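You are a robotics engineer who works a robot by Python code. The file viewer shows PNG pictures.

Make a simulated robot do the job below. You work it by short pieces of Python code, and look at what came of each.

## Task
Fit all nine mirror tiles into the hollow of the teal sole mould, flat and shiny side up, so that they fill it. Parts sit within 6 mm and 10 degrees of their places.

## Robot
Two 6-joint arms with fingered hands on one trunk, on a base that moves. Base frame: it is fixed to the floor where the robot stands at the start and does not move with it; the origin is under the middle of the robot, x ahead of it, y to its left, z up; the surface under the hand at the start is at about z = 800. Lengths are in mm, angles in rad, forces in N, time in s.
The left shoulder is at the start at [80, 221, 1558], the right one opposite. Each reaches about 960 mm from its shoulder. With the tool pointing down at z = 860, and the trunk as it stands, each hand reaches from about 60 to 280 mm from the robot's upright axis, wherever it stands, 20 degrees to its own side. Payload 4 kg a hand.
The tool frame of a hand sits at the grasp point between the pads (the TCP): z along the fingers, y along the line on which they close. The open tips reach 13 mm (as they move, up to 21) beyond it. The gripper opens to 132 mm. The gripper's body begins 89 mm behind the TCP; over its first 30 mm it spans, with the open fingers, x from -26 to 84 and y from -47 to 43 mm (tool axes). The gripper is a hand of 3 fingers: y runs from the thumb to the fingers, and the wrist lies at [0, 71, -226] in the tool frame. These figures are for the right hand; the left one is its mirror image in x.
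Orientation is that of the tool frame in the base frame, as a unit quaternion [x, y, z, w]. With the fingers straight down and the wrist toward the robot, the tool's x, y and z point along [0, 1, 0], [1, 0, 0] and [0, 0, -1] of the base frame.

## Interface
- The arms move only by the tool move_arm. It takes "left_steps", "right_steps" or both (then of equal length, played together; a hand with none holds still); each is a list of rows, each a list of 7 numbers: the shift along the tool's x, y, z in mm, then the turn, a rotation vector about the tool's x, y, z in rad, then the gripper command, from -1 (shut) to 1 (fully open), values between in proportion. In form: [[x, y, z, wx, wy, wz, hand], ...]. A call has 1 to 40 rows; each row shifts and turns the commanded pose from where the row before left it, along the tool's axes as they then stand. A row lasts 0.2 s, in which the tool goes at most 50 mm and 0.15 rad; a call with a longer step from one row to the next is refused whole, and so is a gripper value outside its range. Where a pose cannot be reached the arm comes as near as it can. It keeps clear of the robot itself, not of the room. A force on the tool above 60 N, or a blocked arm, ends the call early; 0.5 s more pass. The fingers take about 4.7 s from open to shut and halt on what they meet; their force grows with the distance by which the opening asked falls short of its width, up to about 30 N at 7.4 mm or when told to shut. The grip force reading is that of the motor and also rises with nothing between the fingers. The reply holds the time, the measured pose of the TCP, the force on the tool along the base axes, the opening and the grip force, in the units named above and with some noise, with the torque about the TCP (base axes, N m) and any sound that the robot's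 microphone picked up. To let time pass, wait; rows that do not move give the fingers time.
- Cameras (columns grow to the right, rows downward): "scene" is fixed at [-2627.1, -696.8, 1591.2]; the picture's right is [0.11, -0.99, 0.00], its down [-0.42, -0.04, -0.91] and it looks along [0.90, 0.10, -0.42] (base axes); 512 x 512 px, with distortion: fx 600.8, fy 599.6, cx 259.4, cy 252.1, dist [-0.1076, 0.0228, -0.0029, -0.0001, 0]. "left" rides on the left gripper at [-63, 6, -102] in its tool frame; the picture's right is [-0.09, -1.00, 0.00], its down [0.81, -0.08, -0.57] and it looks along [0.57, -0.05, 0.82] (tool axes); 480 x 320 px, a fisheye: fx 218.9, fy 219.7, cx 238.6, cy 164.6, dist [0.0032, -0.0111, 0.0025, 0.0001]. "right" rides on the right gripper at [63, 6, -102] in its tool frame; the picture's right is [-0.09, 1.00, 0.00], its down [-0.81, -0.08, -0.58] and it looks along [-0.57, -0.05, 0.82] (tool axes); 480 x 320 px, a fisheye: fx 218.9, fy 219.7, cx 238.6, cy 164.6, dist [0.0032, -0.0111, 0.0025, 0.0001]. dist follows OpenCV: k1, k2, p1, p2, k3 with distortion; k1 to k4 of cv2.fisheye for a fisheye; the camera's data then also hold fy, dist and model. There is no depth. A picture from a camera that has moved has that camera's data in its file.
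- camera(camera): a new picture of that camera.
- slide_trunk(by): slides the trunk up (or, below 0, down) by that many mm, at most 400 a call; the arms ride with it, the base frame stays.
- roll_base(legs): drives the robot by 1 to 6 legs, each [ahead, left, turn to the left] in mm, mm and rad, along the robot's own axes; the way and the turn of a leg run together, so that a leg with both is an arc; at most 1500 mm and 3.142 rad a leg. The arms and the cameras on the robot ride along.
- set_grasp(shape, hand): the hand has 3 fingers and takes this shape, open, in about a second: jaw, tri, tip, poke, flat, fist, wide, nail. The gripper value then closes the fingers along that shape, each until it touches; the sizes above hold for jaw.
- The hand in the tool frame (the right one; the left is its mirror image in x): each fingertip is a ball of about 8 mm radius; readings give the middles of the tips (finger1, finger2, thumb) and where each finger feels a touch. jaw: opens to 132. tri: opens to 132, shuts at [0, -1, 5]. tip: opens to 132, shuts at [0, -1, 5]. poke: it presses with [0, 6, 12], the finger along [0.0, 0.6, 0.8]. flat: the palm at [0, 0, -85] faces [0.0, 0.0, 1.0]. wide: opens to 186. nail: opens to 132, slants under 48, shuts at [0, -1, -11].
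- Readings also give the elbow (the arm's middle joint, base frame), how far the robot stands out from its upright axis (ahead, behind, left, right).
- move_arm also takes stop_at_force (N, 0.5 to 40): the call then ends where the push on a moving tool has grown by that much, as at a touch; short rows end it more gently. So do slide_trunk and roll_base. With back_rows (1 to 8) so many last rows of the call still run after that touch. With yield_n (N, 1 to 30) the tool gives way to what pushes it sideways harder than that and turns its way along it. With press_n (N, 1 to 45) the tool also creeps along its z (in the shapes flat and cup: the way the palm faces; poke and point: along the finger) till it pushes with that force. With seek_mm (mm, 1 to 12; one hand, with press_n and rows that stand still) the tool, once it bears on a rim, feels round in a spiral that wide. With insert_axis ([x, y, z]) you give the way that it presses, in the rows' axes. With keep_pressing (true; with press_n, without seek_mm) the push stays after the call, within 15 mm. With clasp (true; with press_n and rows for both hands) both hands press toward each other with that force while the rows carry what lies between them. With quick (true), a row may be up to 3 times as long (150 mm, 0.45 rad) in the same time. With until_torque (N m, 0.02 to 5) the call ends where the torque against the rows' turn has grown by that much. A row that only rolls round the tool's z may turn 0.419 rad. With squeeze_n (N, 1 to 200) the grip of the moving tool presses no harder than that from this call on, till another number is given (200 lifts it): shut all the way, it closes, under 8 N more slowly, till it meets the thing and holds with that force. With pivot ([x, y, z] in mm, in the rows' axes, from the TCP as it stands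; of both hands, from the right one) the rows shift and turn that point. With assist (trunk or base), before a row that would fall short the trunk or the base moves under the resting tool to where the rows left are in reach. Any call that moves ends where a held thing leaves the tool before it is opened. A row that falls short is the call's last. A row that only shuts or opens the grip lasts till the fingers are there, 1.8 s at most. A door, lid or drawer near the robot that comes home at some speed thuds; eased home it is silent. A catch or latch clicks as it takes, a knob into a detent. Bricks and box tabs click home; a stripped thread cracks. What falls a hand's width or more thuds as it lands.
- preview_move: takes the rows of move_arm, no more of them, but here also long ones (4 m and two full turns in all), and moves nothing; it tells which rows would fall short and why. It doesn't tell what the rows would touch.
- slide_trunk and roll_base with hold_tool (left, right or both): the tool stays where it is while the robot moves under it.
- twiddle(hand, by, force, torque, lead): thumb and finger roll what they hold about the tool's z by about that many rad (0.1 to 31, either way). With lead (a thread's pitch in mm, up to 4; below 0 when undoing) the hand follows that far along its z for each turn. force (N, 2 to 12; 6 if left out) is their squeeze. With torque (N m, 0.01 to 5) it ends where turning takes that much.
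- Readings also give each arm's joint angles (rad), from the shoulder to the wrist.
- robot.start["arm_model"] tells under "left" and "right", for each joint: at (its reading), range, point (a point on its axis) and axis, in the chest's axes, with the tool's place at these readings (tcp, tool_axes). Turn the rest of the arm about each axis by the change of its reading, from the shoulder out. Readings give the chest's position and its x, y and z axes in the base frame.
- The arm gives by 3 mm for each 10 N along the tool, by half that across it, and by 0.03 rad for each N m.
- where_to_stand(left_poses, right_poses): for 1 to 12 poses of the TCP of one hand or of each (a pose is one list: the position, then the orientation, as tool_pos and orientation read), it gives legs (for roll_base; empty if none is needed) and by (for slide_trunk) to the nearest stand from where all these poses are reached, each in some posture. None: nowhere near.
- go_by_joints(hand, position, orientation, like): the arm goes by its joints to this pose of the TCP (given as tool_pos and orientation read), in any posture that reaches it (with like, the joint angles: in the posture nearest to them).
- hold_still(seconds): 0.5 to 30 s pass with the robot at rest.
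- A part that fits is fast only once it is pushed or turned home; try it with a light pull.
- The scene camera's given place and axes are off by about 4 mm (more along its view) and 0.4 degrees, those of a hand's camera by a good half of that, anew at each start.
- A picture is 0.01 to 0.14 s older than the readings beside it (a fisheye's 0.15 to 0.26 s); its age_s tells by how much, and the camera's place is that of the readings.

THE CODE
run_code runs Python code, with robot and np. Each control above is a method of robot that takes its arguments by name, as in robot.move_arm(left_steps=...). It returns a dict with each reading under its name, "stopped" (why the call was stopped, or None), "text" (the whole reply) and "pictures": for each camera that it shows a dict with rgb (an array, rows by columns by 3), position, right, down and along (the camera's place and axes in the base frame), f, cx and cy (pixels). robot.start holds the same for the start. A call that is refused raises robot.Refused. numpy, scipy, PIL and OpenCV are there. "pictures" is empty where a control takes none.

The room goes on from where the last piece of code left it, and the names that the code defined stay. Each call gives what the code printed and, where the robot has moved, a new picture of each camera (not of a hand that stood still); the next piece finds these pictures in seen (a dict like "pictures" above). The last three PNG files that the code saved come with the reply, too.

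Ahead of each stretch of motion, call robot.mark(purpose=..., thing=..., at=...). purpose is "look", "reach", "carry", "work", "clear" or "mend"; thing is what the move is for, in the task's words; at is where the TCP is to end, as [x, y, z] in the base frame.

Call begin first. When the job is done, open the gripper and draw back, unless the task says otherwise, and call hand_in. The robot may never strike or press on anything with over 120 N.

Request:
begin()

```text
The code runs in /workdir/runs/start0.
t: 0.0
left_tool_pos: [561.7, -70.4, 985.6]
left_orientation: [0.707, 0.708, -0.001, -0.001]
left_force: [0.5, 0.4, 0.3]
left_ft_torque: [0.01, 0.01, 0.01]
left_opening: 131.9
left_grip_force: 0.1
left_shape: jaw
left_fingertips: [[-11.8, 73.0, 5.0], [11.6, 74.3, 5.1], [-0.4, -74.9, 4.2]]
left_joint angles: [-0.483, 0.81, 0.0, 0.534, 0.328, -1.962, 0.511]
left_elbow: [344.4, 82.9, 1328.6]
right_tool_pos: [215.6, -625.4, 942.2]
right_orientation: [0.707, 0.707, 0.0, -0.002]
right_force: [-0.4, 0.7, 0.5]
right_ft_torque: [-0.02, -0.01, -0.01]
right_opening: 131.4
right_grip_force: 0.2
right_shape: jaw
right_fingertips: [[12.4, 73.8, 5.3], [-11.8, 74.0, 4.9], [0.0, -75.3, 4.2]]
right_joint angles: [1.103, 0.188, 0.0, 1.41, -0.648, -1.887, -1.218]
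right_elbow: [129.2, -316.8, 1197.6]
trunk travel left (down, up): [-811.0, 29.0]
robot x, y, heading: [0.3, 2.7, -0.0]
stands out: [699.0, 290.0, 315.0, 675.0]
chest position: [3.2, -3.2, 1557.9]
chest axes: [[1.0, 0.0, -0.0023], [0.0, 1.0, 0.0018], [0.0023, -0.0018, 1.0]]
at 0 s; pictures: scene, right, left
```

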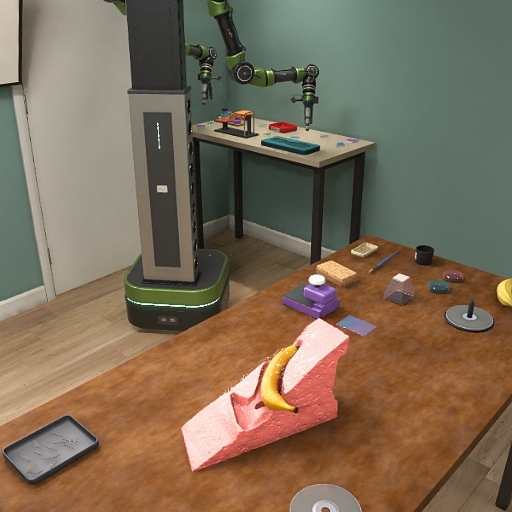

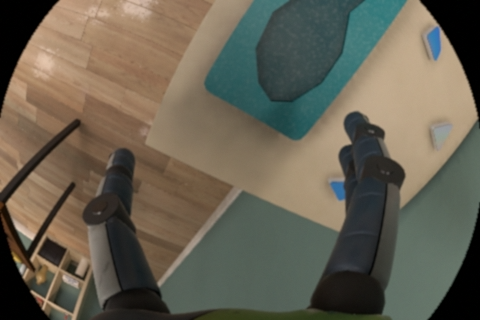

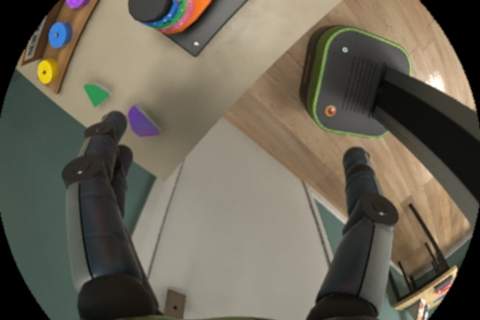

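```python
import cv2, numpy as np
from PIL import Image
S=robot.start
print(S.keys())
for k,v in S['pictures'].items():
    print(k,{a:b for a,b in v.items() if a!='rgb'})
def save(n,im,s=1):
    im=np.asarray(im)
    if s!=1: im=cv2.resize(im,None,fx=s,fy=s,interpolation=cv2.INTER_CUBIC)
    Image.fromarray(im).save(n)
save('a.png',S['pictures']['scene']['rgb'][90:190,180:390],6)
save('b.png',S['pictures']['right']['rgb'],3)
save('c.png',S['pictures']['left']['rgb'],3)
print(S['arm_model'])
```

```text
dict_keys(['stopped', 'text', 't', 'left_tool_pos', 'left_orientation', 'left_force', 'left_ft_torque', 'left_opening', 'left_grip_force', 'left_shape', 'left_fingertips', 'left_joint angles', 'left_elbow', 'right_tool_pos', 'right_orientation', 'right_force', 'right_ft_torque', 'right_opening', 'right_grip_force', 'right_shape', 'right_fingertips', 'right_joint angles', 'right_elbow', 'trunk travel left (down, up)', 'robot x, y, heading', 'stands out', 'chest position', 'chest axes', 'pictures', 'arm_model'])
scene {'position': array([-2627.1,  -696.8,  1591.2]), 'right': array([ 0.1053, -0.9944,  0.    ]), 'down': array([-0.42  , -0.0445, -0.9064]), 'along': array([ 0.9014,  0.0954, -0.4224]), 'f': 600.8, 'cx': 259.4, 'cy': 252.1, 'fy': 599.6, 'dist': array([-1.076e-01,  2.280e-02, -2.900e-03, -1.000e-04,  0.000e+00]), 'model': 'radial', 'age_s': 0.076}
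right {'position': array([ 220.9, -561. , 1043.3]), 'right': array([ 9.958e-01, -9.130e-02,  3.000e-04]), 'down': array([-0.0749, -0.8153,  0.5742]), 'along': array([-0.0522, -0.5718, -0.8187]), 'f': 218.9, 'cx': 238.6, 'cy': 164.6, 'fy': 219.7, 'dist': array([ 0.0032, -0.0111,  0.0025,  0.0001]), 'model': 'fisheye', 'age_s': 0.225}
left {'position': array([ 568.3, -134. , 1089.6]), 'right': array([-9.957e-01, -9.180e-02,  8.000e-04]), 'down': array([-0.0745,  0.8132,  0.5772]), 'along': array([-0.0537,  0.5747, -0.8166]), 'f': 218.9, 'cx': 238.6, 'cy': 164.6, 'fy': 219.7, 'dist': array([ 0.0032, -0.0111,  0.0025,  0.0001]), 'model': 'fisheye', 'age_s': 0.232}
{'left': {'at': [-0.48381, 0.80966, 0.0, 0.53459, 0.32882, -1.9621, 0.51191], 'range': [[-1.8675, 1.8675], [-1.15192, 2.16421], [0.0, 0.0], [0.03491, 2.56563], [-2.86234, 2.86234], [-2.00713, 2.00713], [-3.00197, 3.00197]], 'point': [[76.1, 223.7, 103.5], [76.3, 223.6, -0.1], [148.6, 185.5, -77.4], [340.4, 84.7, -230.4], [427.4, 39.0, -291.6], [628.2, -66.5, -343.2], [583.4, -66.6, -397.0]], 'axis': [[-0.0023, 0.0018, 1.0], [-0.4651, -0.8853, 0.0005], [0.0, 0.0, 0.0], [-0.4651, -0.8853, 0.0005], [-0.8632, 0.4536, 0.2217], [-0.3767, -0.871, 0.3153], [0.6399, 0.0014, 0.7684]], 'slides': [False, False, False, False, False, False, False], 'tcp': [558.3, -67.0, -569.1], 'tool_axes': [[0.0004, 1.0, -0.0022], [1.0, -0.0004, 0.0037], [0.0037, -0.0022, -1.0]]}, 'right': {'at': [1.10305, 0.1878, 0.0, 1.41092, -0.64699, -1.88635, -1.21841], 'range': [[-1.8675, 1.8675], [-1.15192, 2.16421], [0.0, 0.0], [0.03491, 2.56563], [-2.86234, 2.86234], [-2.00713, 2.00713], [-3.00197, 3.00197]], 'point': [[76.1, -217.9, 104.3], [76.3, -218.1, 0.7], [86.1, -237.0, -109.8], [125.6, -314.5, -360.3], [175.5, -413.2, -394.9], [280.3, -620.7,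 -387.8], [235.5, -620.8, -441.6]], 'axis': [[0.0023, -0.0018, -1.0], [-0.8926, -0.4509, -0.0013], [0.0, 0.0, 0.0], [-0.8926, -0.4509, -0.0013], [0.4506, -0.8922, 0.0307], [-0.7212, -0.3436, 0.6015], [-0.64, -0.0019, -0.7684]], 'slides': [False, False, False, False, False, False, False], 'tcp': [210.4, -621.2, -613.6], 'tool_axes': [[0.0001, 1.0, -0.0025], [1.0, -0.0001, 0.0037], [0.0037, -0.0025, -1.0]]}}
at 0 s; pictures: a.png, b.png, c.png
```

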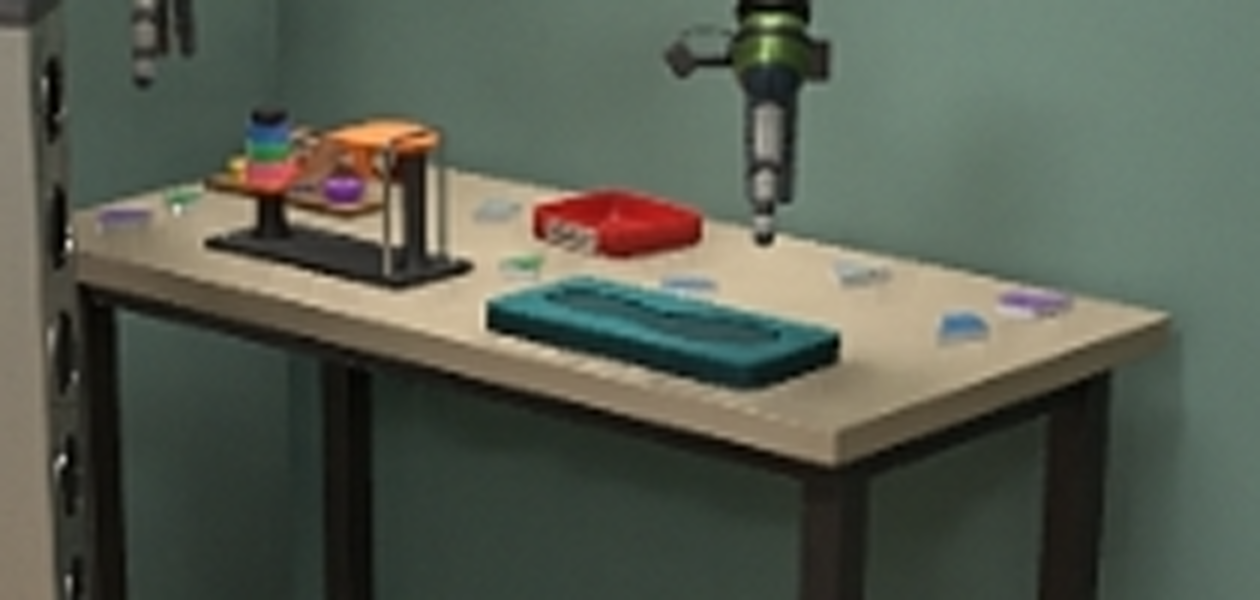

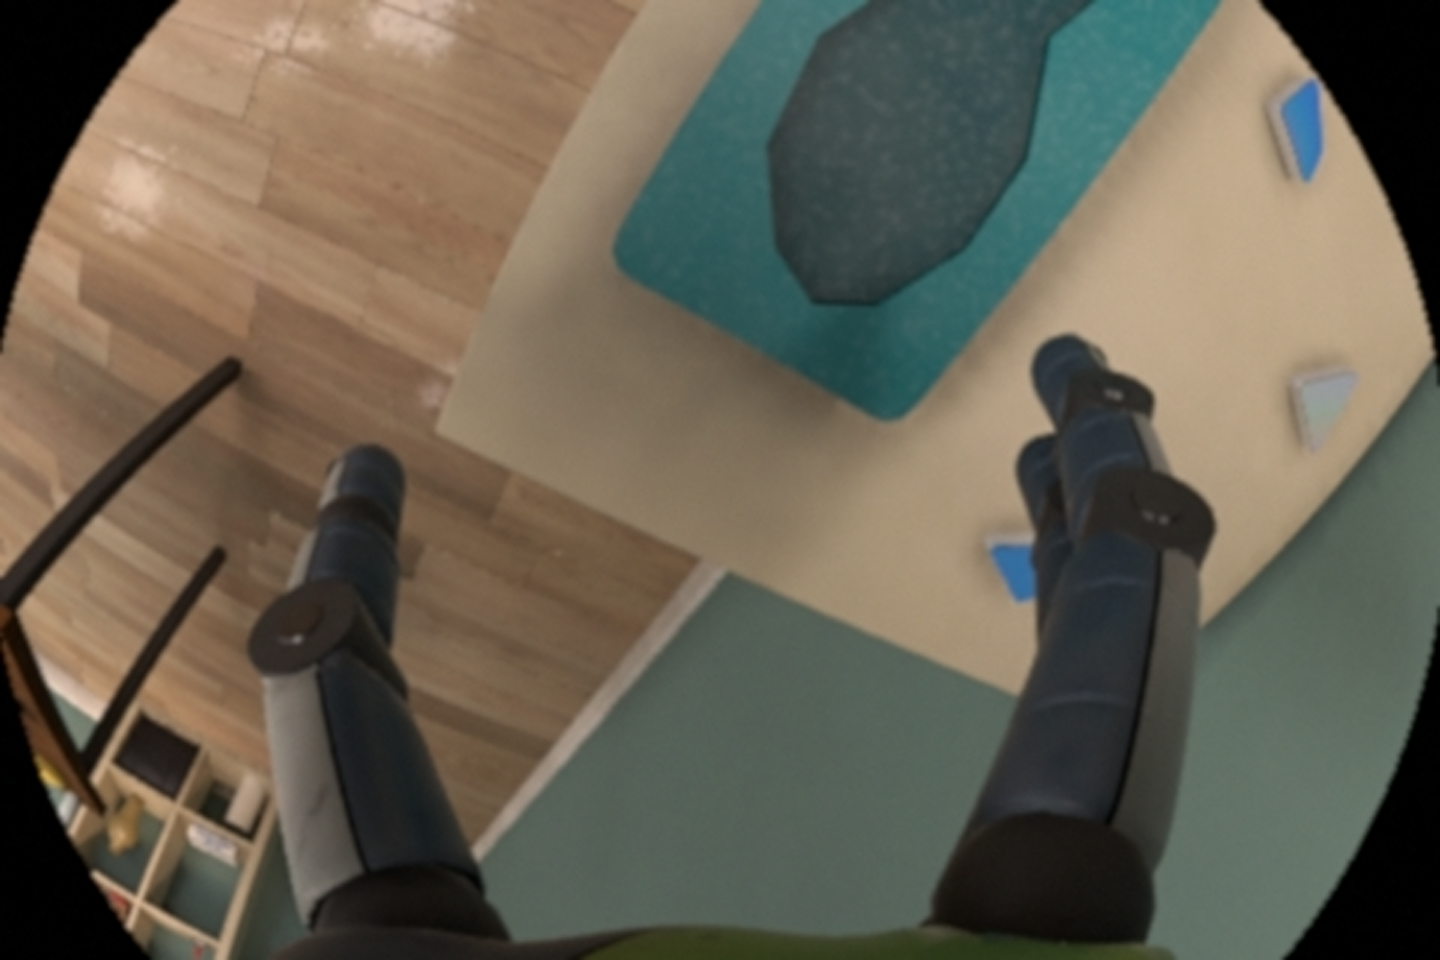

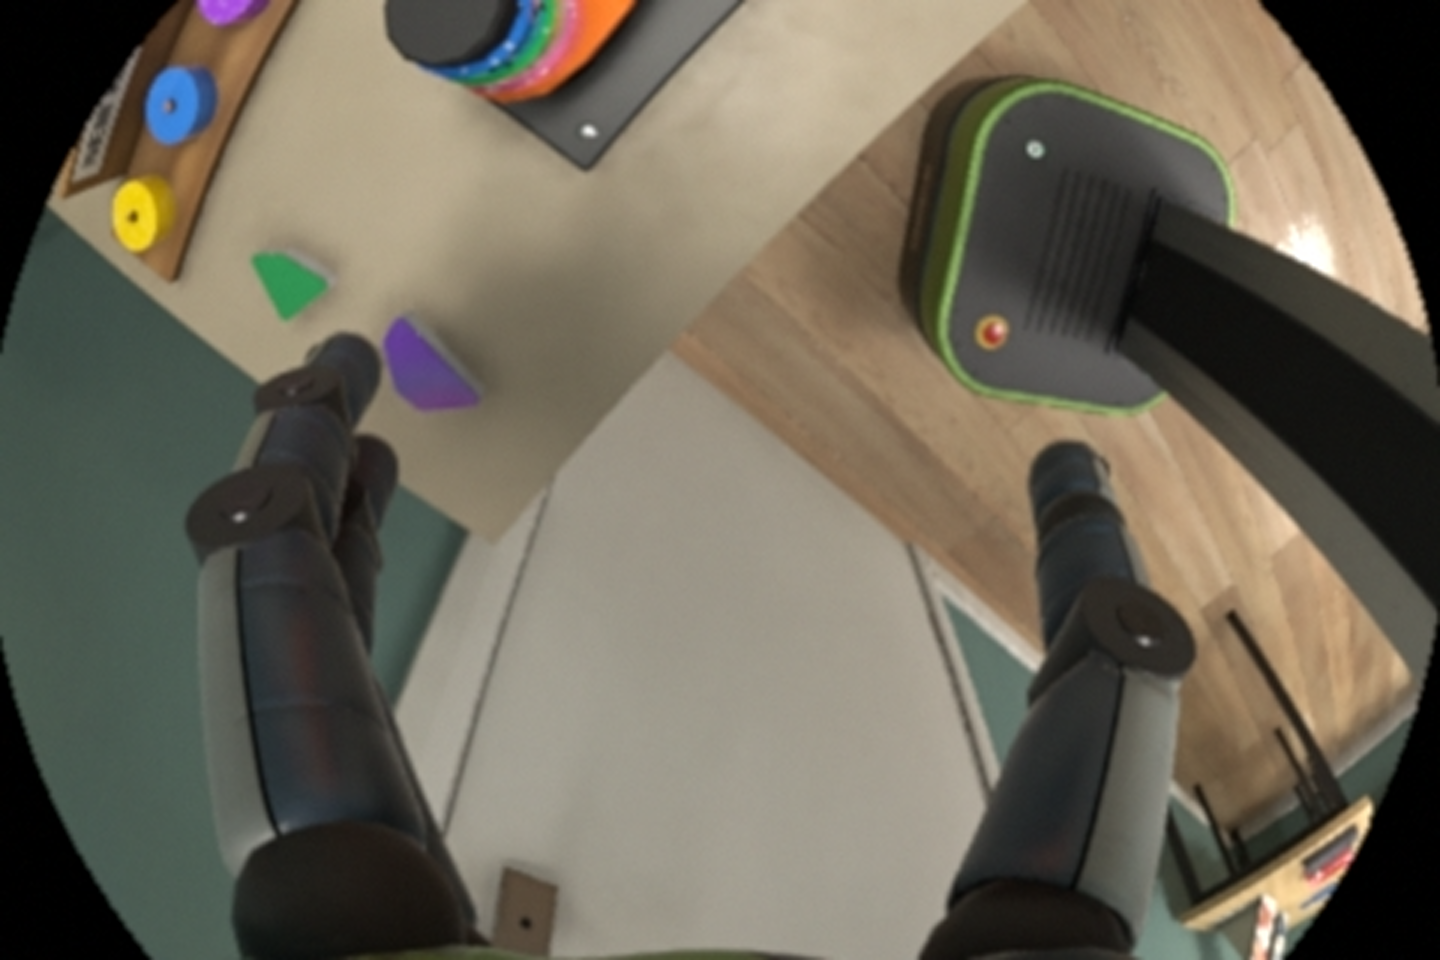

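```python
from scipy.spatial.transform import Rotation as Rot
def camR(c): return np.array([c['right'],c['down'],c['along']],float)
def proj(c,P):
    P=np.asarray(P,float); sh=P.shape[:-1]
    q=(P.reshape(-1,3)-c['position'])@camR(c).T
    d=c['dist']
    if c['model']=='fisheye':
        r=np.hypot(q[:,0],q[:,1]); th=np.arctan2(r,q[:,2])
        td=th*(1+d[0]*th**2+d[1]*th**4+d[2]*th**6+d[3]*th**8)
        s=td/np.maximum(r,1e-9)
        u=c['f']*q[:,0]*s+c['cx']; v=c['fy']*q[:,1]*s+c['cy']
    else:
        x=q[:,0]/q[:,2]; y=q[:,1]/q[:,2]; r2=x*x+y*y
        k=1+d[0]*r2+d[1]*r2*r2+d[4]*r2**3
        u=c['f']*(x*k+2*d[2]*x*y+d[3]*(r2+2*x*x))+c['cx']; v=c['fy']*(y*k+d[2]*(r2+2*y*y)+2*d[3]*x*y)+c['cy']
    return np.stack([u,v],-1).reshape(*sh,2)
def ray(c,uv):
    uv=np.asarray(uv,float).reshape(-1,2); d=c['dist']
    if c['model']=='fisheye':
        x=(uv[:,0]-c['cx'])/c['f']; y=(uv[:,1]-c['cy'])/c['fy']; td=np.hypot(x,y); th=td.copy()
        for _ in range(20): th=td/(1+d[0]*th**2+d[1]*th**4+d[2]*th**6+d[3]*th**8)
        s=np.sin(th)/np.maximum(td,1e-9); q=np.stack([x*s,y*s,np.cos(th)],-1)
    else:
        K=np.array([[c['f'],0,c['cx']],[0,c['fy'],c['cy']],[0,0,1]])
        p=cv2.undistortPoints(uv.reshape(-1,1,2),K,np.asarray(d)).reshape(-1,2)
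        q=np.c_[p,np.ones(len(p))]; q/=np.linalg.norm(q,axis=1)[:,None]
    return q@camR(c)
def back(c,uv,z):
    r=ray(c,uv); t=(z-c['position'][2])/r[:,2]
    return c['position']+r*t[:,None]
def tri(obs):
    A=np.zeros((3,3));b=np.zeros(3)
    for c,uv in obs:
        r=ray(c,uv)[0]; M=np.eye(3)-np.outer(r,r); A+=M; b+=M@c['position']
    p=np.linalg.solve(A,b)
    return p,[np.round(proj(c,p)-uv,1) for c,uv in obs]
def ortho(c,x0,x1,y0,y1,z,s=1,grid=50):
    # picture: right=+x, up=+y
    xs=np.arange(x0,x1,1/s); ys=np.arange(y1,y0,-1/s)
    X,Y=np.meshgrid(xs,ys); uv=proj(c,np.stack([X,Y,np.full_like(X,z)],-1)).astype(np.float32)
    im=cv2.remap(np.ascontiguousarray(c['rgb']),uv[...,0],uv[...,1],cv2.INTER_CUBIC)
    if grid:
        for x in np.arange(np.ceil(x0/grid)*grid,x1,grid):
            u=int(round((x-x0)*s)); cv2.line(im,(u,0),(u,8),(255,255,0),1); cv2.putText(im,str(int(x)),(u+2,20),0,0.4,(255,255,0),1)
            for y in np.arange(np.ceil(y0/grid)*grid,y1,grid):
                v=int(round((y1-y)*s)); cv2.circle(im,(u,v),1,(255,255,0),-1)
        for y in np.arange(np.ceil(y0/grid)*grid,y1,grid):
            v=int(round((y1-y)*s)); cv2.putText(im,str(int(y)),(2,v+4),0,0.4,(255,255,0),1)
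    return im
P0=S['pictures']
sc=lambda u,v:((u+.5)/6-.5+180,(v+.5)/6-.5+90)
h3=lambda u,v:((u+.5)/3-.5,(v+.5)/3-.5)
print(tri([(P0['scene'],sc(838,432)),(P0['right'],h3(437,432))]))
print(tri([(P0['scene'],sc(862,270)),(P0['right'],h3(1322,400))]))
print(tri([(P0['scene'],sc(125,215)),(P0['left'],h3(425,370))]))
print(tri([(P0['scene'],sc(182,197)),(P0['left'],h3(288,283))]))
print(tri([(P0['scene'],sc(745,362)),(P0['right'],h3(615,260))]))
for n,k in zip('abc',['scene','right','left']):
    save(n+'.png',ortho(P0[k],-100,1100,-1100,300,800,0.8,100))
```

```text
(array([  81.81763824, -687.59418024,  798.29065804]), [array([-0.3,  0.2]), array([0.3, 1.1])])
(array([ 554.64068196, -699.02565405,  806.83041256]), [array([-0.8,  0.7]), array([0.9, 3.1])])
(array([699.31495233,  -4.28155326, 811.55690564]), [array([-0.6, -0.3]), array([-0.1, -2.8])])
(array([774.154536  , -47.97565083, 811.40267407]), [array([-0.2, -0. ]), array([-0.1, -0.8])])
(array([ 181.59806898, -613.27326183,  825.12825079]), [array([0.2, 0. ]), array([-0. , -0.6])])
at 0 s; pictures: a.png, b.png, c.png
```

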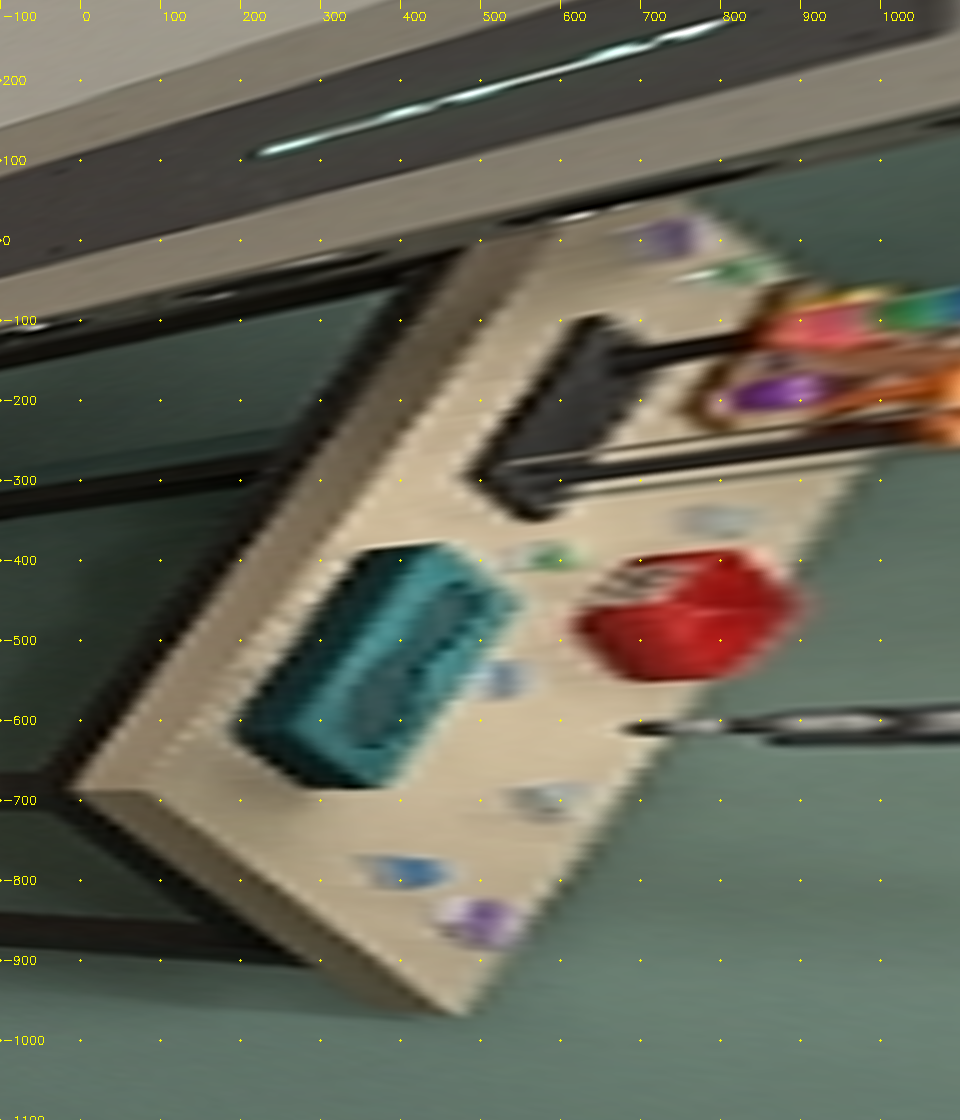

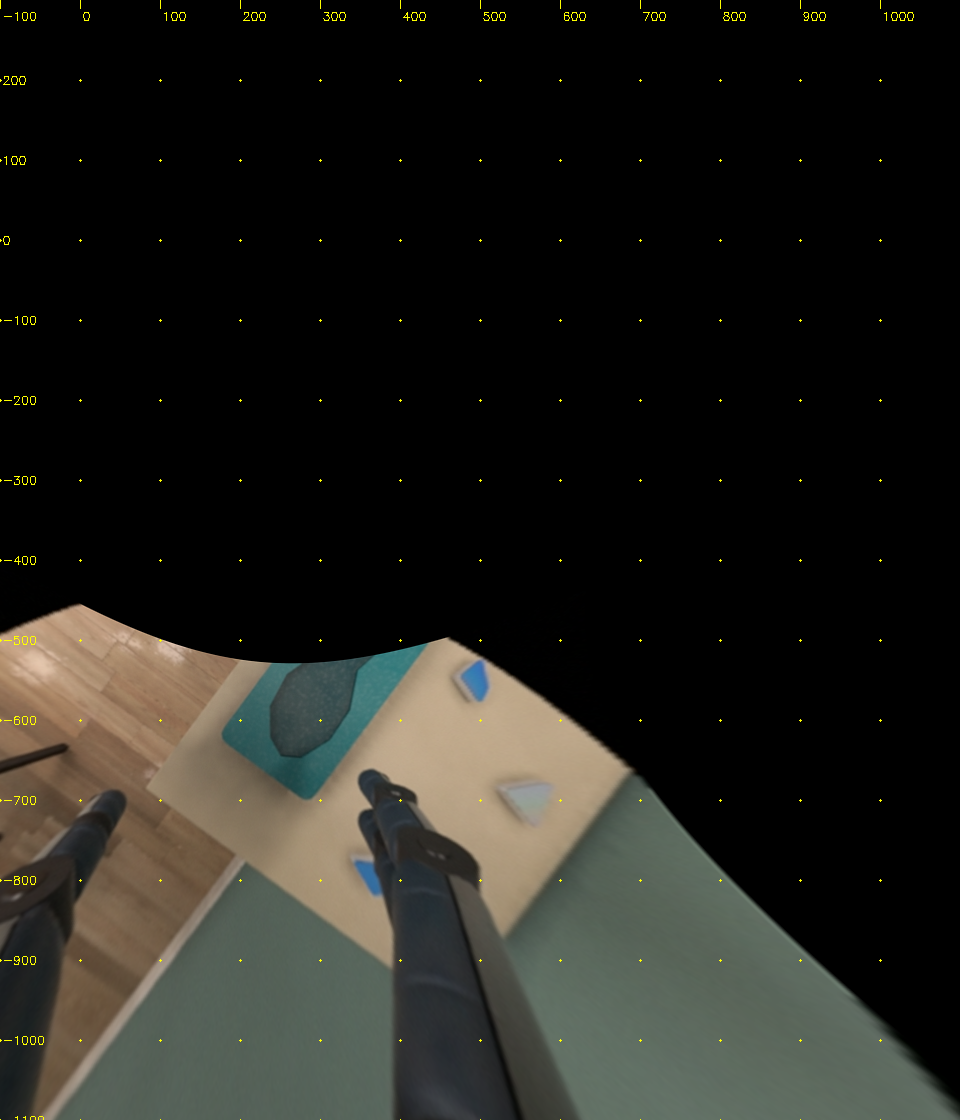

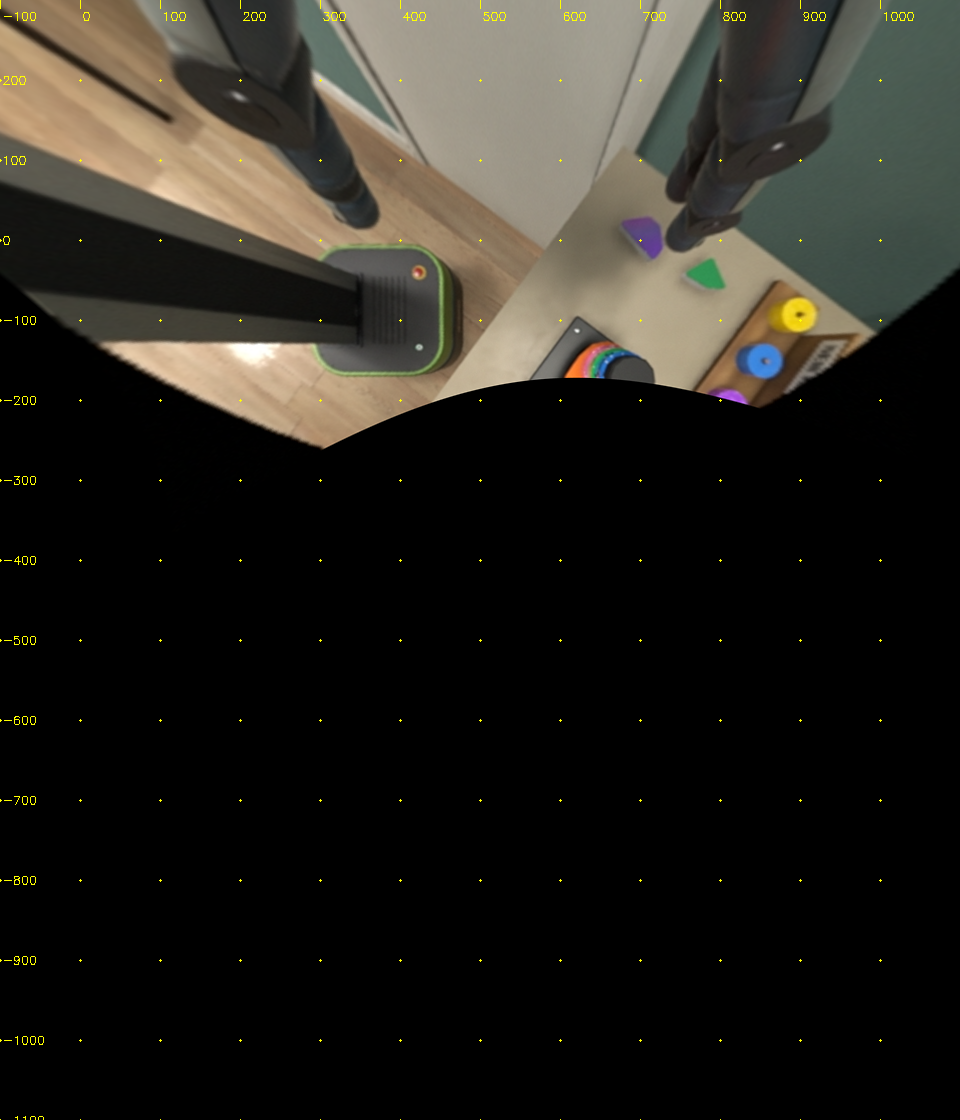

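```python
import time
def grab(name,n=6):
    rs=[robot.camera(camera=name) for _ in range(n)]
    cs=[r['pictures'][name] for r in rs]
    c=dict(cs[-1]); c['rgbf']=np.mean([x['rgb'].astype(np.float32) for x in cs],0); c['rgb']=np.clip(c['rgbf']+.5,0,255).astype(np.uint8)
    for k in ['position','right','down','along']: c[k]=np.mean([x[k] for x in cs],0)
    U,_,Vt=np.linalg.svd(camR(c)); c['right'],c['down'],c['along']=U@Vt
    c['name']=name; c['spread']=np.std([x['position'] for x in cs],0); c['last']={k:v for k,v in rs[-1].items() if k!='pictures'}
    return c
t=time.time()
sc0=grab('scene',12); r0=grab('right'); l0=grab('left')
print(time.time()-t, r0['spread'], r0['last'])
save('a.png',sc0['rgb'][100:170,185:385],7)
save('b.png',sc0['rgb'][0:340,100:440],3)
```

```text
10.18434476852417 [0. 0. 0.] {'stopped': None, 'text': 'taken', 'taken': ''}
at 0 s; pictures: a.png, b.png
```

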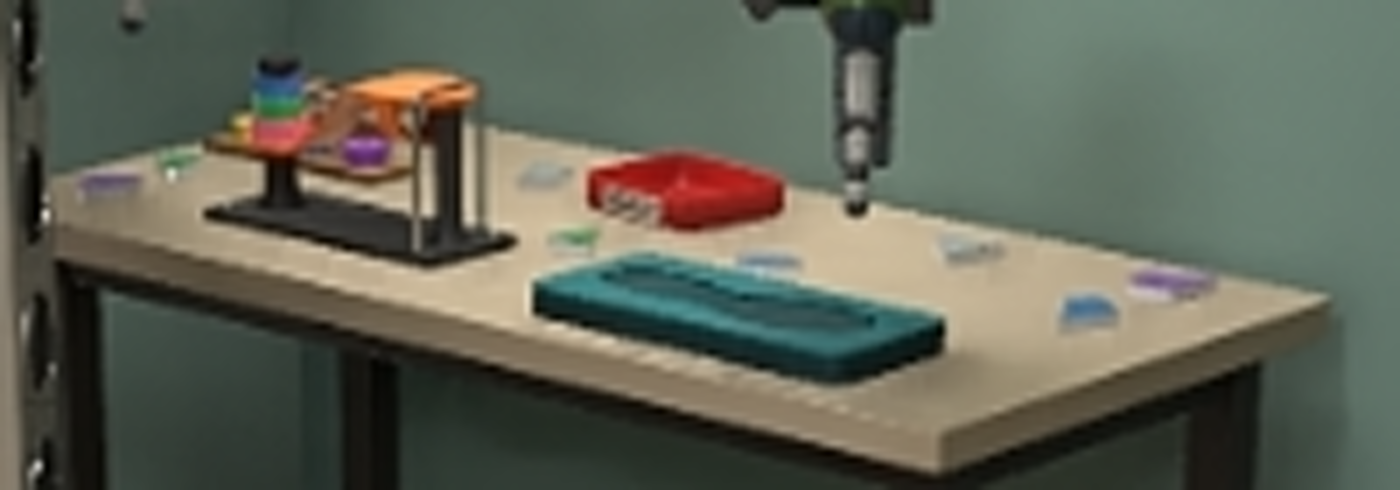

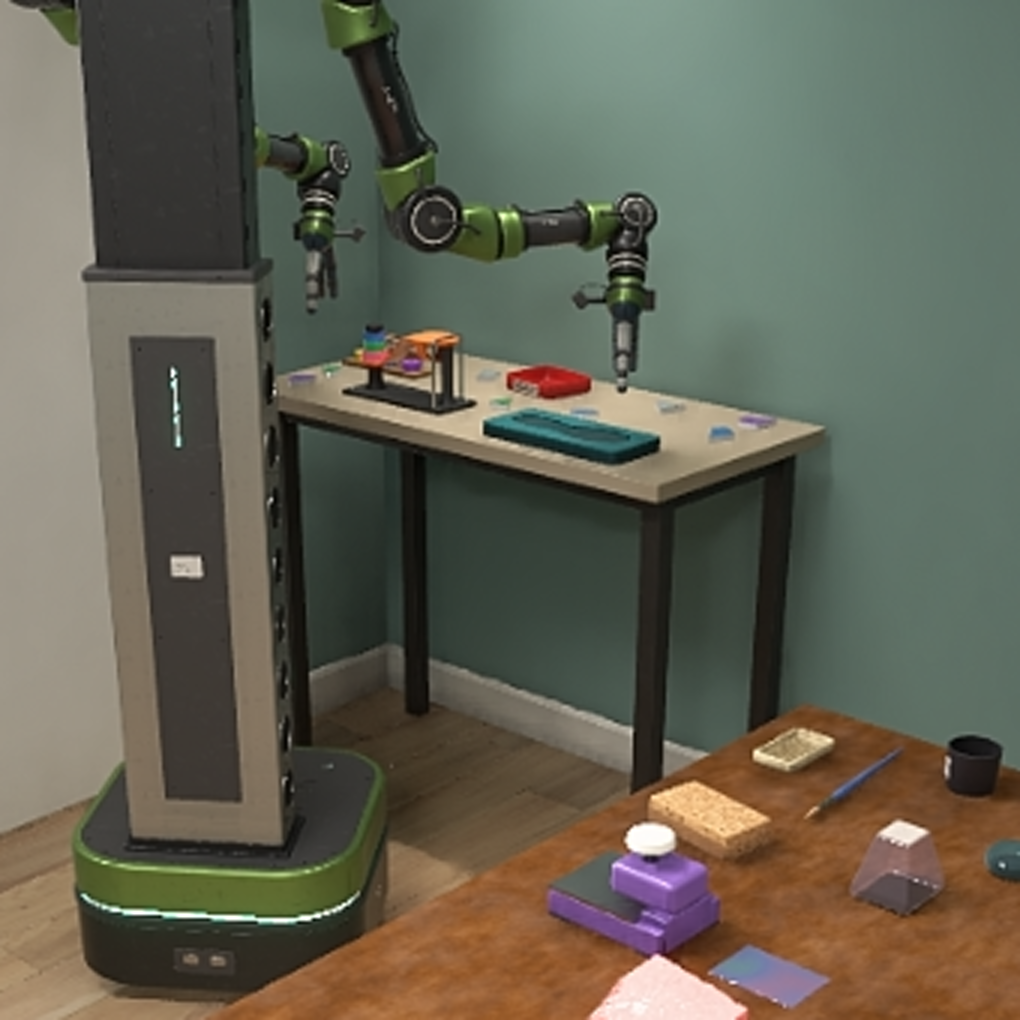

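```python
s3=lambda u,v:((u+.5)/3-.5+100,(v+.5)/3-.5)
UV=np.array([[0.802,-0.597],[0.597,0.802]])
for p in [(388,678),(630,772),(315,705),(0,835),(85,800)]:
    w=back(sc0,s3(*p),0)[0]; print(w.round(),(UV@w[:2]).round())
for p in [(660,488),(824,428),(283,398),(470,355)]:
    w=back(sc0,s3(*p),800)[0]; print('table',w.round(),(UV@w[:2]).round())
s7=lambda u,v:((u+.5)/7-.5+185,(v+.5)/7-.5+100)
print(tri([(sc0,s7(278,62)),(l0,h3(445,5))]))
AM=S['arm_model']
def rotm(a,t):
    a=np.asarray(a,float); a=a/np.linalg.norm(a); K=np.array([[0,-a[2],a[1]],[a[2],0,-a[0]],[-a[1],a[0],0]])
    return np.eye(3)+np.sin(t)*K+(1-np.cos(t))*K@K
def fk(h,q):
    m=AM[h]; R=np.eye(3); t=np.zeros(3); pts=[];axs=[]
    for i in range(7):
        p=np.array(m['point'][i]); a=np.array(m['axis'][i])
        pts.append(R@p+t); axs.append(R@a)
        if i==2: continue
        Ri=rotm(a,q[i]-m['at'][i]); t=R@(p-Ri@p)+t; R=R@Ri
    return R@np.array(m['tcp'])+t, R@np.array(m['tool_axes']).T, np.array(pts), np.array(axs)
def ik(h,p,R,q0,it=60):
    q=np.array(q0,float); rg=np.array(AM[h]['range'])
    for _ in range(it):
        P,Q,pts,axs=fk(h,q)
        e=np.r_[(p-P)/300,Rot.from_matrix(R@Q.T).as_rotvec()]
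        if np.linalg.norm(e)<1e-3: break
        J=np.r_[np.cross(axs,P-pts).T/300,axs.T]
        dq=J.T@np.linalg.solve(J@J.T+1e-3*np.eye(6),e)
        dq*=min(1,0.4/max(1e-9,np.abs(dq).max()))
        q=np.clip(q+dq,rg[:,0],rg[:,1])
    return q,np.linalg.norm(e)
def Rdown(yaw):
    # yaw (deg): direction of tool y in the base frame
    a=np.radians(yaw); y=np.array([np.cos(a),np.sin(a),0]); z=np.array([0,0,-1.]); return np.c_[np.cross(y,z),y,z]
def yawscan(h,P,base,cz,yaws):
    Rb=rotm([0,0,1],base[2]); p=Rb.T@(np.array(P,float)-[base[0],base[1],cz]); out={}
    y0=np.degrees(base[2])
    for sgn in (1,-1):
        q=AM[h]['at']
        for d in np.arange(0,331,15):
            q,e=ik(h,p,Rb.T@Rdown(y0+sgn*d),q); out[int(sgn*d)]=(q.copy(),e)
    return out
o=yawscan('right',[320,-540,840],(120,-90,-0.64),1400,None)
for k in sorted(o): print(k,o[k][0].round(2),round(o[k][1],3))
```

```text
[1178.  -82.    0.] [994. 638.]
[ 730. -653.    0.] [975. -88.]
[1005.   56.    0.] [773. 645.]
[317. 543.   0.] [-70. 624.]
[483. 425.   0.] [134. 629.]
table [  66. -691.  800.] [ 466. -515.]
table [ 466. -969.  800.] [ 952. -499.]
table [575.   4. 800.] [459. 346.]
table [ 969. -298.  800.] [954. 340.]
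(array([ 637.7131055 , -157.07265637,  921.79049662]), [array([-0.1,  0. ]), array([-0.2, -0.6])])
-330 [ 0.29  0.52  0.    1.07 -0.65 -2.01  3.  ] 2.398
-315 [ 0.19  0.42  0.    1.28 -0.71 -2.01  3.  ] 2.173
-300 [ 0.12  0.31  0.    1.48 -0.71 -2.    3.  ] 1.961
-285 [ 0.04  0.24  0.    1.59 -0.73 -1.91  3.  ] 1.78
-270 [-0.02  0.16  0.    1.69 -0.72 -1.8   3.  ] 1.603
-255 [-0.06  0.08  0.    1.8  -0.68 -1.68  3.  ] 1.424
-240 [-0.08 -0.01  0.    1.89 -0.62 -1.54  3.  ] 1.233
-225 [-0.08 -0.1   0.    1.96 -0.52 -1.39  3.  ] 1.015
-210 [-0.04 -0.18  0.    2.02 -0.37 -1.25  3.  ] 0.751
-195 [ 0.01 -0.24  0.    2.04 -0.17 -1.13  3.  ] 0.424
-180 [ 0.08 -0.26  0.    2.05  0.06 -1.09  3.  ] 0.053
-165 [ 0.14 -0.25  0.    2.04  0.28 -1.15  2.71] 0.001
-150 [ 0.2  -0.22  0.    2.01  0.46 -1.27  2.4 ] 0.0
-135 [ 0.24 -0.18  0.    1.98  0.59 -1.42  2.14] 0.0
-120 [ 0.26 -0.14  0.    1.94  0.67 -1.58  1.92] 0.0
-105 [ 0.27 -0.09  0.    1.89  0.71 -1.75  1.72] 0.0
-90 [ 0.26 -0.04  0.    1.84  0.72 -1.91  1.52] 0.0
-75 [ 0.24  0.    0.    1.79  0.7  -2.01  1.32] 0.072
-60 [ 0.22  0.05  0.    1.75  0.63 -2.01  1.11] 0.256
-45 [ 0.2   0.08  0.    1.73  0.53 -2.01  0.87] 0.434
-30 [ 0.16  0.11  0.    1.74  0.38 -2.01  0.59] 0.594
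-15 [ 0.11  0.12  0.    1.76  0.18 -2.01  0.26] 0.71
0 [ 0.05  0.12  0.    1.77 -0.06 -2.01 -0.09] 0.737
15 [-0.01  0.11  0.    1.75 -0.28 -2.01 -0.43] 0.661
30 [-0.05  0.1   0.    1.73 -0.46 -2.01 -0.73] 0.519
45 [-0.08  0.07  0.    1.74 -0.58 -2.01 -0.99] 0.348
60 [-0.1   0.03  0.    1.77 -0.67 -2.01 -1.22] 0.166
75 [-0.12 -0.02  0.    1.81 -0.71 -1.99 -1.42] 0.0
90 [-0.14 -0.06  0.    1.86 -0.72 -1.83 -1.62] 0.0
105 [-0.14 -0.11  0.    1.91 -0.69 -1.67 -1.82] 0.0
120 [-0.12 -0.16  0.    1.96 -0.63 -1.5  -2.03] 0.0
135 [-0.09 -0.2   0.    2.   -0.53 -1.34 -2.26] 0.0
150 [-0.04 -0.24  0.    2.03 -0.38 -1.2  -2.55] 0.001
165 [ 0.02 -0.26  0.    2.04 -0.17 -1.11 -2.87] 0.001
180 [ 0.08 -0.26  0.    2.05  0.06 -1.1  -3.  ] 0.239
195 [ 0.15 -0.21  0.    2.03  0.28 -1.18 -3.  ] 0.593
210 [ 0.19 -0.14  0.    1.99  0.45 -1.32 -3.  ] 0.889
225 [ 0.21 -0.06  0.    1.93  0.58 -1.47 -3.  ] 1.127
240 [ 0.21  0.03  0.    1.84  0.66 -1.61 -3.  ] 1.33
255 [ 0.17  0.12  0.    1.75  0.71 -1.74 -3.  ] 1.513
270 [ 0.12  0.2   0.    1.64  0.73 -1.86 -3.  ] 1.69
285 [ 0.05  0.28  0.    1.53  0.72 -1.96 -3.  ] 1.868
300 [-0.03  0.36  0.    1.39  0.72 -2.01 -3.  ] 2.062
315 [-0.1   0.47  0.    1.17  0.69 -2.01 -3.  ] 2.284
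330 [-0.21  0.55  0.    0.99  0.59 -2.01 -3.  ] 2.506
at 0 s; pictures: none, as the robot has not moved
```

```python
from scipy.spatial.transform import Slerp, RotationSpline
from scipy.interpolate import CubicSpline, PchipInterpolator
ST={k:v for k,v in S.items() if k not in('pictures','arm_model')}
def upd(r):
    for k,v in r.items():
        if k!='pictures': ST[k]=v
    return r
def pose(h='right'): return np.array(ST[h+'_tool_pos'],float), Rot.from_quat(ST[h+'_orientation']).as_matrix()
HE={}
for h,c in (('right',r0),('left',l0)):
    p,R=pose(h); HE[h]=(R.T@(c['position']-p), camR(c)@R); print(HE[h])
def vcam(p,R,h='right'):
    c={k:v for k,v in r0.items() if k in('f','fy','cx','cy','dist','model')}
    c['position']=np.array(p,float)+R@HE[h][0]; c['right'],c['down'],c['along']=HE[h][1]@R.T; return c
def toChest(p,R,cz=None):
    C=np.array(ST['chest axes']).T; cp=np.array(ST['chest position'],float)
    if cz is not None: cp[2]=cz
    return C.T@(np.array(p)-cp), C.T@R
T0=dict(A=(699,-4),B=(774,-48),C=(770,-350),D=(565,-395),E=(485,-550),F=(555,-699),G=(372,-785),H=(480,-850),m1=(250,-635),m2=(400,-440),tray=(700,-465))
ims=[]
cand=[((400,-775,935),15),((335,-535,960),45),((600,-400,985),75)]
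q=ST['right_joint angles']
for p,y in cand:
    c=vcam(p,Rdown(y)); im=(r0['rgb']//2).copy()
    for k,t in T0.items():
        a=np.linspace(0,6.3,20); uv=proj(c,np.c_[t[0]+30*np.cos(a),t[1]+30*np.sin(a),0*a+810]); cv2.polylines(im,[uv.astype(np.int32)],True,(255,255,0)); cv2.putText(im,k,tuple(uv.mean(0).astype(int).tolist()),0,.4,(255,255,255))
    ims.append(im); q,e=ik('right',*toChest(p,Rdown(y)),q); print(q.round(2),e)
save('a.png',np.vstack(ims))
```

```text
(array([  64.68575956,    5.01424044, -100.93200634]), array([[-0.09129331,  0.99581838, -0.00335988],
       [-0.81365931, -0.07653794, -0.57628159],
       [-0.57412896, -0.04987686,  0.8172443 ]]))
(array([ -63.6090573 ,    6.21608107, -104.0181146 ]), array([[-0.09041207, -0.99590246,  0.00198822],
       [ 0.81330193, -0.07498675, -0.57698957],
       [ 0.57477442, -0.0505498 ,  0.81674909]]))
[ 0.94  0.82  0.    0.43 -0.61 -1.54 -1.09] 0.17558436918967485
[ 0.71  0.06  0.    1.62 -0.7  -1.7  -1.59] 1.4212766818030904e-05
[ 0.2   0.48  0.    1.1  -0.7  -1.62 -1.53] 2.733165242072804e-05
at 0 s; pictures: a.png
```

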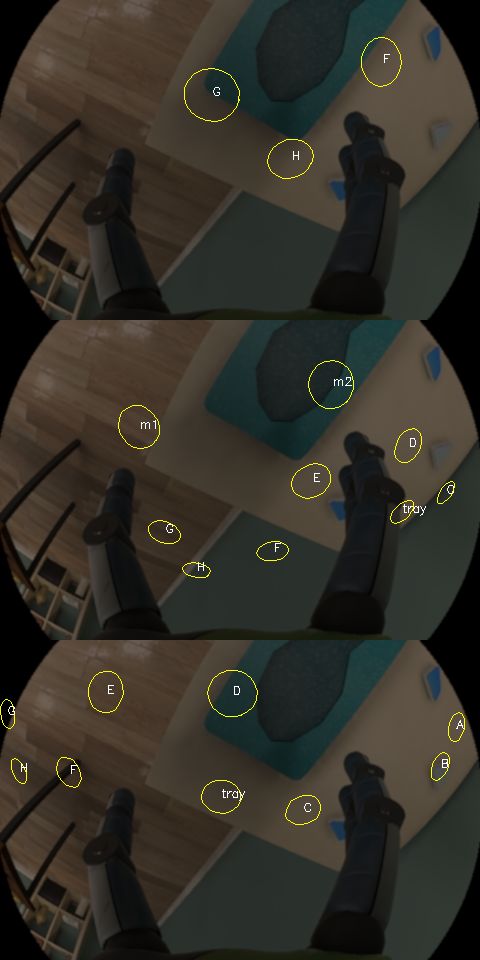

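```python
def rows_from(poses,p0,R0,g):
    rows=[];p,R=np.array(p0,float),R0
    gs=g if np.ndim(g) else [g]*len(poses)
    for (P,Q),gg in zip(poses,gs):
        rows.append([*(R.T@(np.array(P)-p)),*Rot.from_matrix(R.T@Q).as_rotvec(),gg]); p,R=np.array(P,float),Q
    return [[float(x) for x in r] for r in rows]
sh=np.array([169,-271.])
for hd in (0,-0.2,-0.35):
    Rb=rotm([0,0,1],hd); b=sh-(Rb@[79,-221,0])[:2]
    P=Rb.T@(np.array([395,-445,890])-[*b,0])
    ps=[(P,Rb.T@Rdown(-37+y)) for y in (60,90,120,150,170,120,60,0,-60,-90,-120,-150,-170)]
    r=robot.preview_move(right_steps=rows_from(ps,*pose(),1))
    print(hd,b.round(),{k:v for k,v in r.items() if k!='text'})
```

```text
0 [ 90. -50.] {'stopped': None, 'right hand would fall short': 'row 8, 9, 10, 11, 12, 13 (row 8: joint 5 at its end (1 is at the shoulder); short by 1.0 mm and 0.838 rad; another posture of the arm reaches the last pose; with assist the robot looks for a place from which the rows are in reach)', 'right fingertips at the last pose, as now bent (base frame)': [[232.0, -370.0, 884.0], [243.0, -349.0, 884.0], [370.0, -427.0, 886.0]], 'pictures': {}}
-0.2 [135. -39.] {'stopped': None, 'right hand would fall short': 'row 8, 9, 10, 11, 12, 13 (row 8: joint 5 at its end (1 is at the shoulder); short by 1.0 mm and 0.838 rad; another posture of the arm reaches the last pose; with assist the robot looks for a place from which the rows are in reach)', 'right fingertips at the last pose, as now bent (base frame)': [[259.0, -337.0, 884.0], [265.0, -314.0, 884.0], [406.0, -365.0, 886.0]], 'pictures': {}}
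-0.35 [171. -36.] {'stopped': None, 'right hand would fall short': 'row 8, 9, 10, 11, 12, 13 (row 8: joint 5 at its end (1 is at the shoulder); short by 1.0 mm and 0.838 rad; another posture of the arm reaches the last pose; with assist the robot looks for a place from which the rows are in reach)', 'right fingertips at the last pose, as now bent (base frame)': [[274.0, -308.0, 884.0], [277.0, -284.0, 884.0], [424.0, -314.0, 886.0]], 'pictures': {}}
at 0 s; pictures: scene
```

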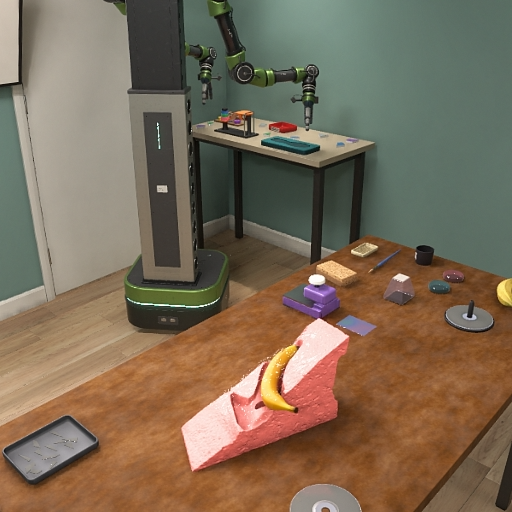

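```python
def feas(d,dz):
    p=np.array([76+d,-218,-dz]); q=np.array([0,0.3,0,1.2,-0.7,-1.7,-1.5]); out={}
    for seq in (range(90,176,10),range(90,-1,-10)):
        qq=q.copy()
        for y in seq:
            q2,e=ik('right',p,Rdown(y),qq,40)
            out[y]=e<3e-3 and q2[3]>0.3
            if out[y]: qq=q2
    ok=[y for y in sorted(out) if out[y]]
    return f'{ok[0]:3d}-{ok[-1]:3d}' if ok else '   --  '
print('dz   ',*[f'{d:7d}' for d in range(280,721,40)])
for dz in range(760,419,-40):
    print(dz,' ',*[feas(d,dz) for d in range(280,721,40)])
for q4 in (0.04,0.2,0.3,0.4,0.5,0.6):
    P,Q,pts,axs=fk('right',[0,1,0,q4,0,-1,0]); print(q4,np.linalg.norm(pts[5]-pts[1]))
```

```text
dz        280     320     360     400     440     480     520     560     600     640     680     720
760     0-170   0-170   0-170   0-170  60-170 100-170 130-170    --      --      --      --      --  
720    20-170   0-170   0-170   0-170   0-170  60-170 100-170 130-170    --      --      --      --  
680    50-170  50-170  40-170  30-170   0-170   0-170  60-170 100-170 130-170    --      --      --  
640    60-170  60-170  60-170  60-170  50-170  30-170  20-170  70-170 110-170 140-170    --      --  
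600    80-170  70-170  70-170  70-170  60-170  60-170  40-170  50-170  90-170 120-170 160-170    --  
560    80-170  80-170  80-170  80-170  80-170  70-170  60-170  40-170  70-170 100-170 130-170    --  
520    90-170  90-170  90-170  90-170  80-170  80-170  70-170  60-170  40-170  80-170 120-170 160-170
480   100-170 100-170 100-170 100-170  90-170  90-170  80-170  80-170  60-170  70-170 100-170 140-170
440   110-170 110-170 110-170 100-170 100-170 100-170  90-170  90-170  80-170  50-170  90-170 120-170
0.04 718.404669056497
0.2 721.0358919824561
0.3 720.3429633890278
0.4 717.8532787921251
0.5 713.5731000773211
0.6 707.5131937398845
at 0 s; pictures: none, as the robot has not moved
```

```python
def show(r,h='right'):
    p,R=pose(h); y=np.degrees(np.arctan2(R[1,1],R[0,1]))
    print('t',ST['t'],'stopped:',r.get('stopped'),'| pos',p,'yaw %.1f'%y,'z',R[:,2].round(3),'F',ST[h+'_force'],'open',ST[h+'_opening'],'grip',ST[h+'_grip_force'],'chest',ST['chest position'])
VIEWS={'r0':r0,'l0':l0}
robot.mark(purpose='reach',thing='mirror tiles',at=[306,-675,942])
r=upd(robot.roll_base(legs=[[90,-50,0]])); print(r['text'])
VIEWS['r1']=grab('right'); VIEWS['l1']=grab('left')
for h,k in (('right','r1'),('left','l1')):
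    p,R=pose(h); c=VIEWS[k]; print(R.T@(c['position']-p), (camR(c)@R).round(4), c['spread'])
```

```text
t: 2.1
left_tool_pos: [649.9, -121.5, 987.4]
left_orientation: [0.707, 0.707, 0.0, -0.001]
left_force: [0.0, 0.9, -2.0]
left_ft_torque: [-0.02, -0.02, -0.03]
left_opening: 131.9
left_grip_force: 0.0
left_shape: jaw
left_fingertips: [[-11.8, 73.0, 5.0], [11.6, 74.3, 5.1], [-0.4, -74.9, 4.2]]
left_joint angles: [-0.483, 0.81, 0.0, 0.532, 0.328, -1.962, 0.511]
left_elbow: [433.5, 32.5, 1327.1]
right_tool_pos: [302.1, -674.6, 942.5]
right_orientation: [0.708, 0.706, 0.001, -0.001]
right_force: [0.8, -0.7, -0.4]
right_ft_torque: [-0.01, 0.0, 0.0]
right_opening: 131.4
right_grip_force: 0.1
right_shape: jaw
right_fingertips: [[12.4, 73.8, 5.3], [-11.8, 74.0, 4.9], [0.0, -75.3, 4.2]]
right_joint angles: [1.103, 0.188, 0.0, 1.41, -0.648, -1.887, -1.22]
right_elbow: [217.3, -363.6, 1196.5]
trunk travel left (down, up): [-811.0, 29.0]
robot x, y, heading: [88.8, -50.1, -0.001]
stands out: [697.0, 290.0, 317.0, 674.0]
chest position: [90.6, -51.5, 1558.7]
chest axes: [[1.0, -0.0017, -0.0007], [0.0017, 1.0, 0.0007], [0.0007, -0.0007, 1.0]]
[  63.89595379    3.81966626 -100.61966626] [[-0.0925  0.9957 -0.0011]
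 [-0.8128 -0.0761 -0.5775]
 [-0.5751 -0.0525  0.8164]] [5.68434189e-14 0.00000000e+00 0.00000000e+00]
[ -62.95424453    6.35424453 -103.09823797] [[-0.0912 -0.9958  0.0025]
 [ 0.8147 -0.0761 -0.5749]
 [ 0.5727 -0.0504  0.8182]] [0.00000000e+00 0.00000000e+00 2.27373675e-13]
at 2 s; pictures: scene, right, left
```

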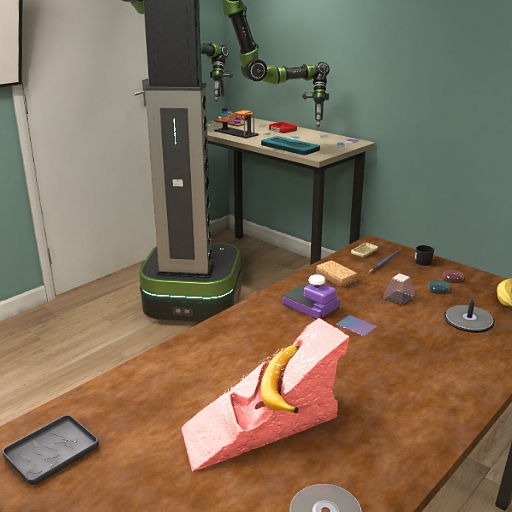

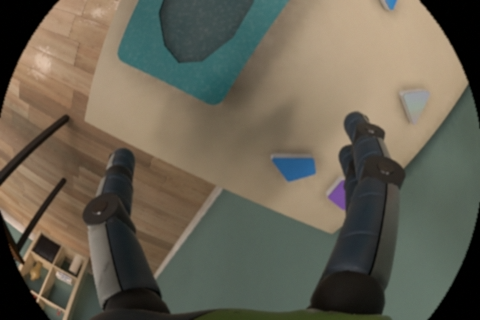

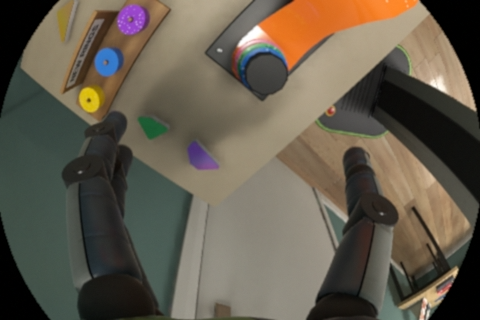

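```python
for a,b in (('r0','r1'),('l0','l1')):
    print(VIEWS[b]['position']-VIEWS[a]['position'], Rot.from_matrix(camR(VIEWS[b]).T@camR(VIEWS[a])).as_rotvec().round(4))
print(seen['right']['position'],VIEWS['r1']['position'])
save('a.png',ortho(VIEWS['l1'],550,1050,-330,120,809,2.2,50))
save('b.png',VIEWS['l1']['rgb'][0:220,0:260],5)
save('c.png',ortho(VIEWS['r1'],150,650,-920,-520,809,2.2,50))
```

```text
[ 85.2 -50.    0. ] [-0.0013 -0.0004 -0.004 ]
[ 88.1 -50.6   0.8] [-0.0011 -0.0021 -0.0006]
[ 306.1 -611.  1043.3] [ 306.1 -611.  1043.3]
at 2 s; pictures: a.png, b.png, c.png
```

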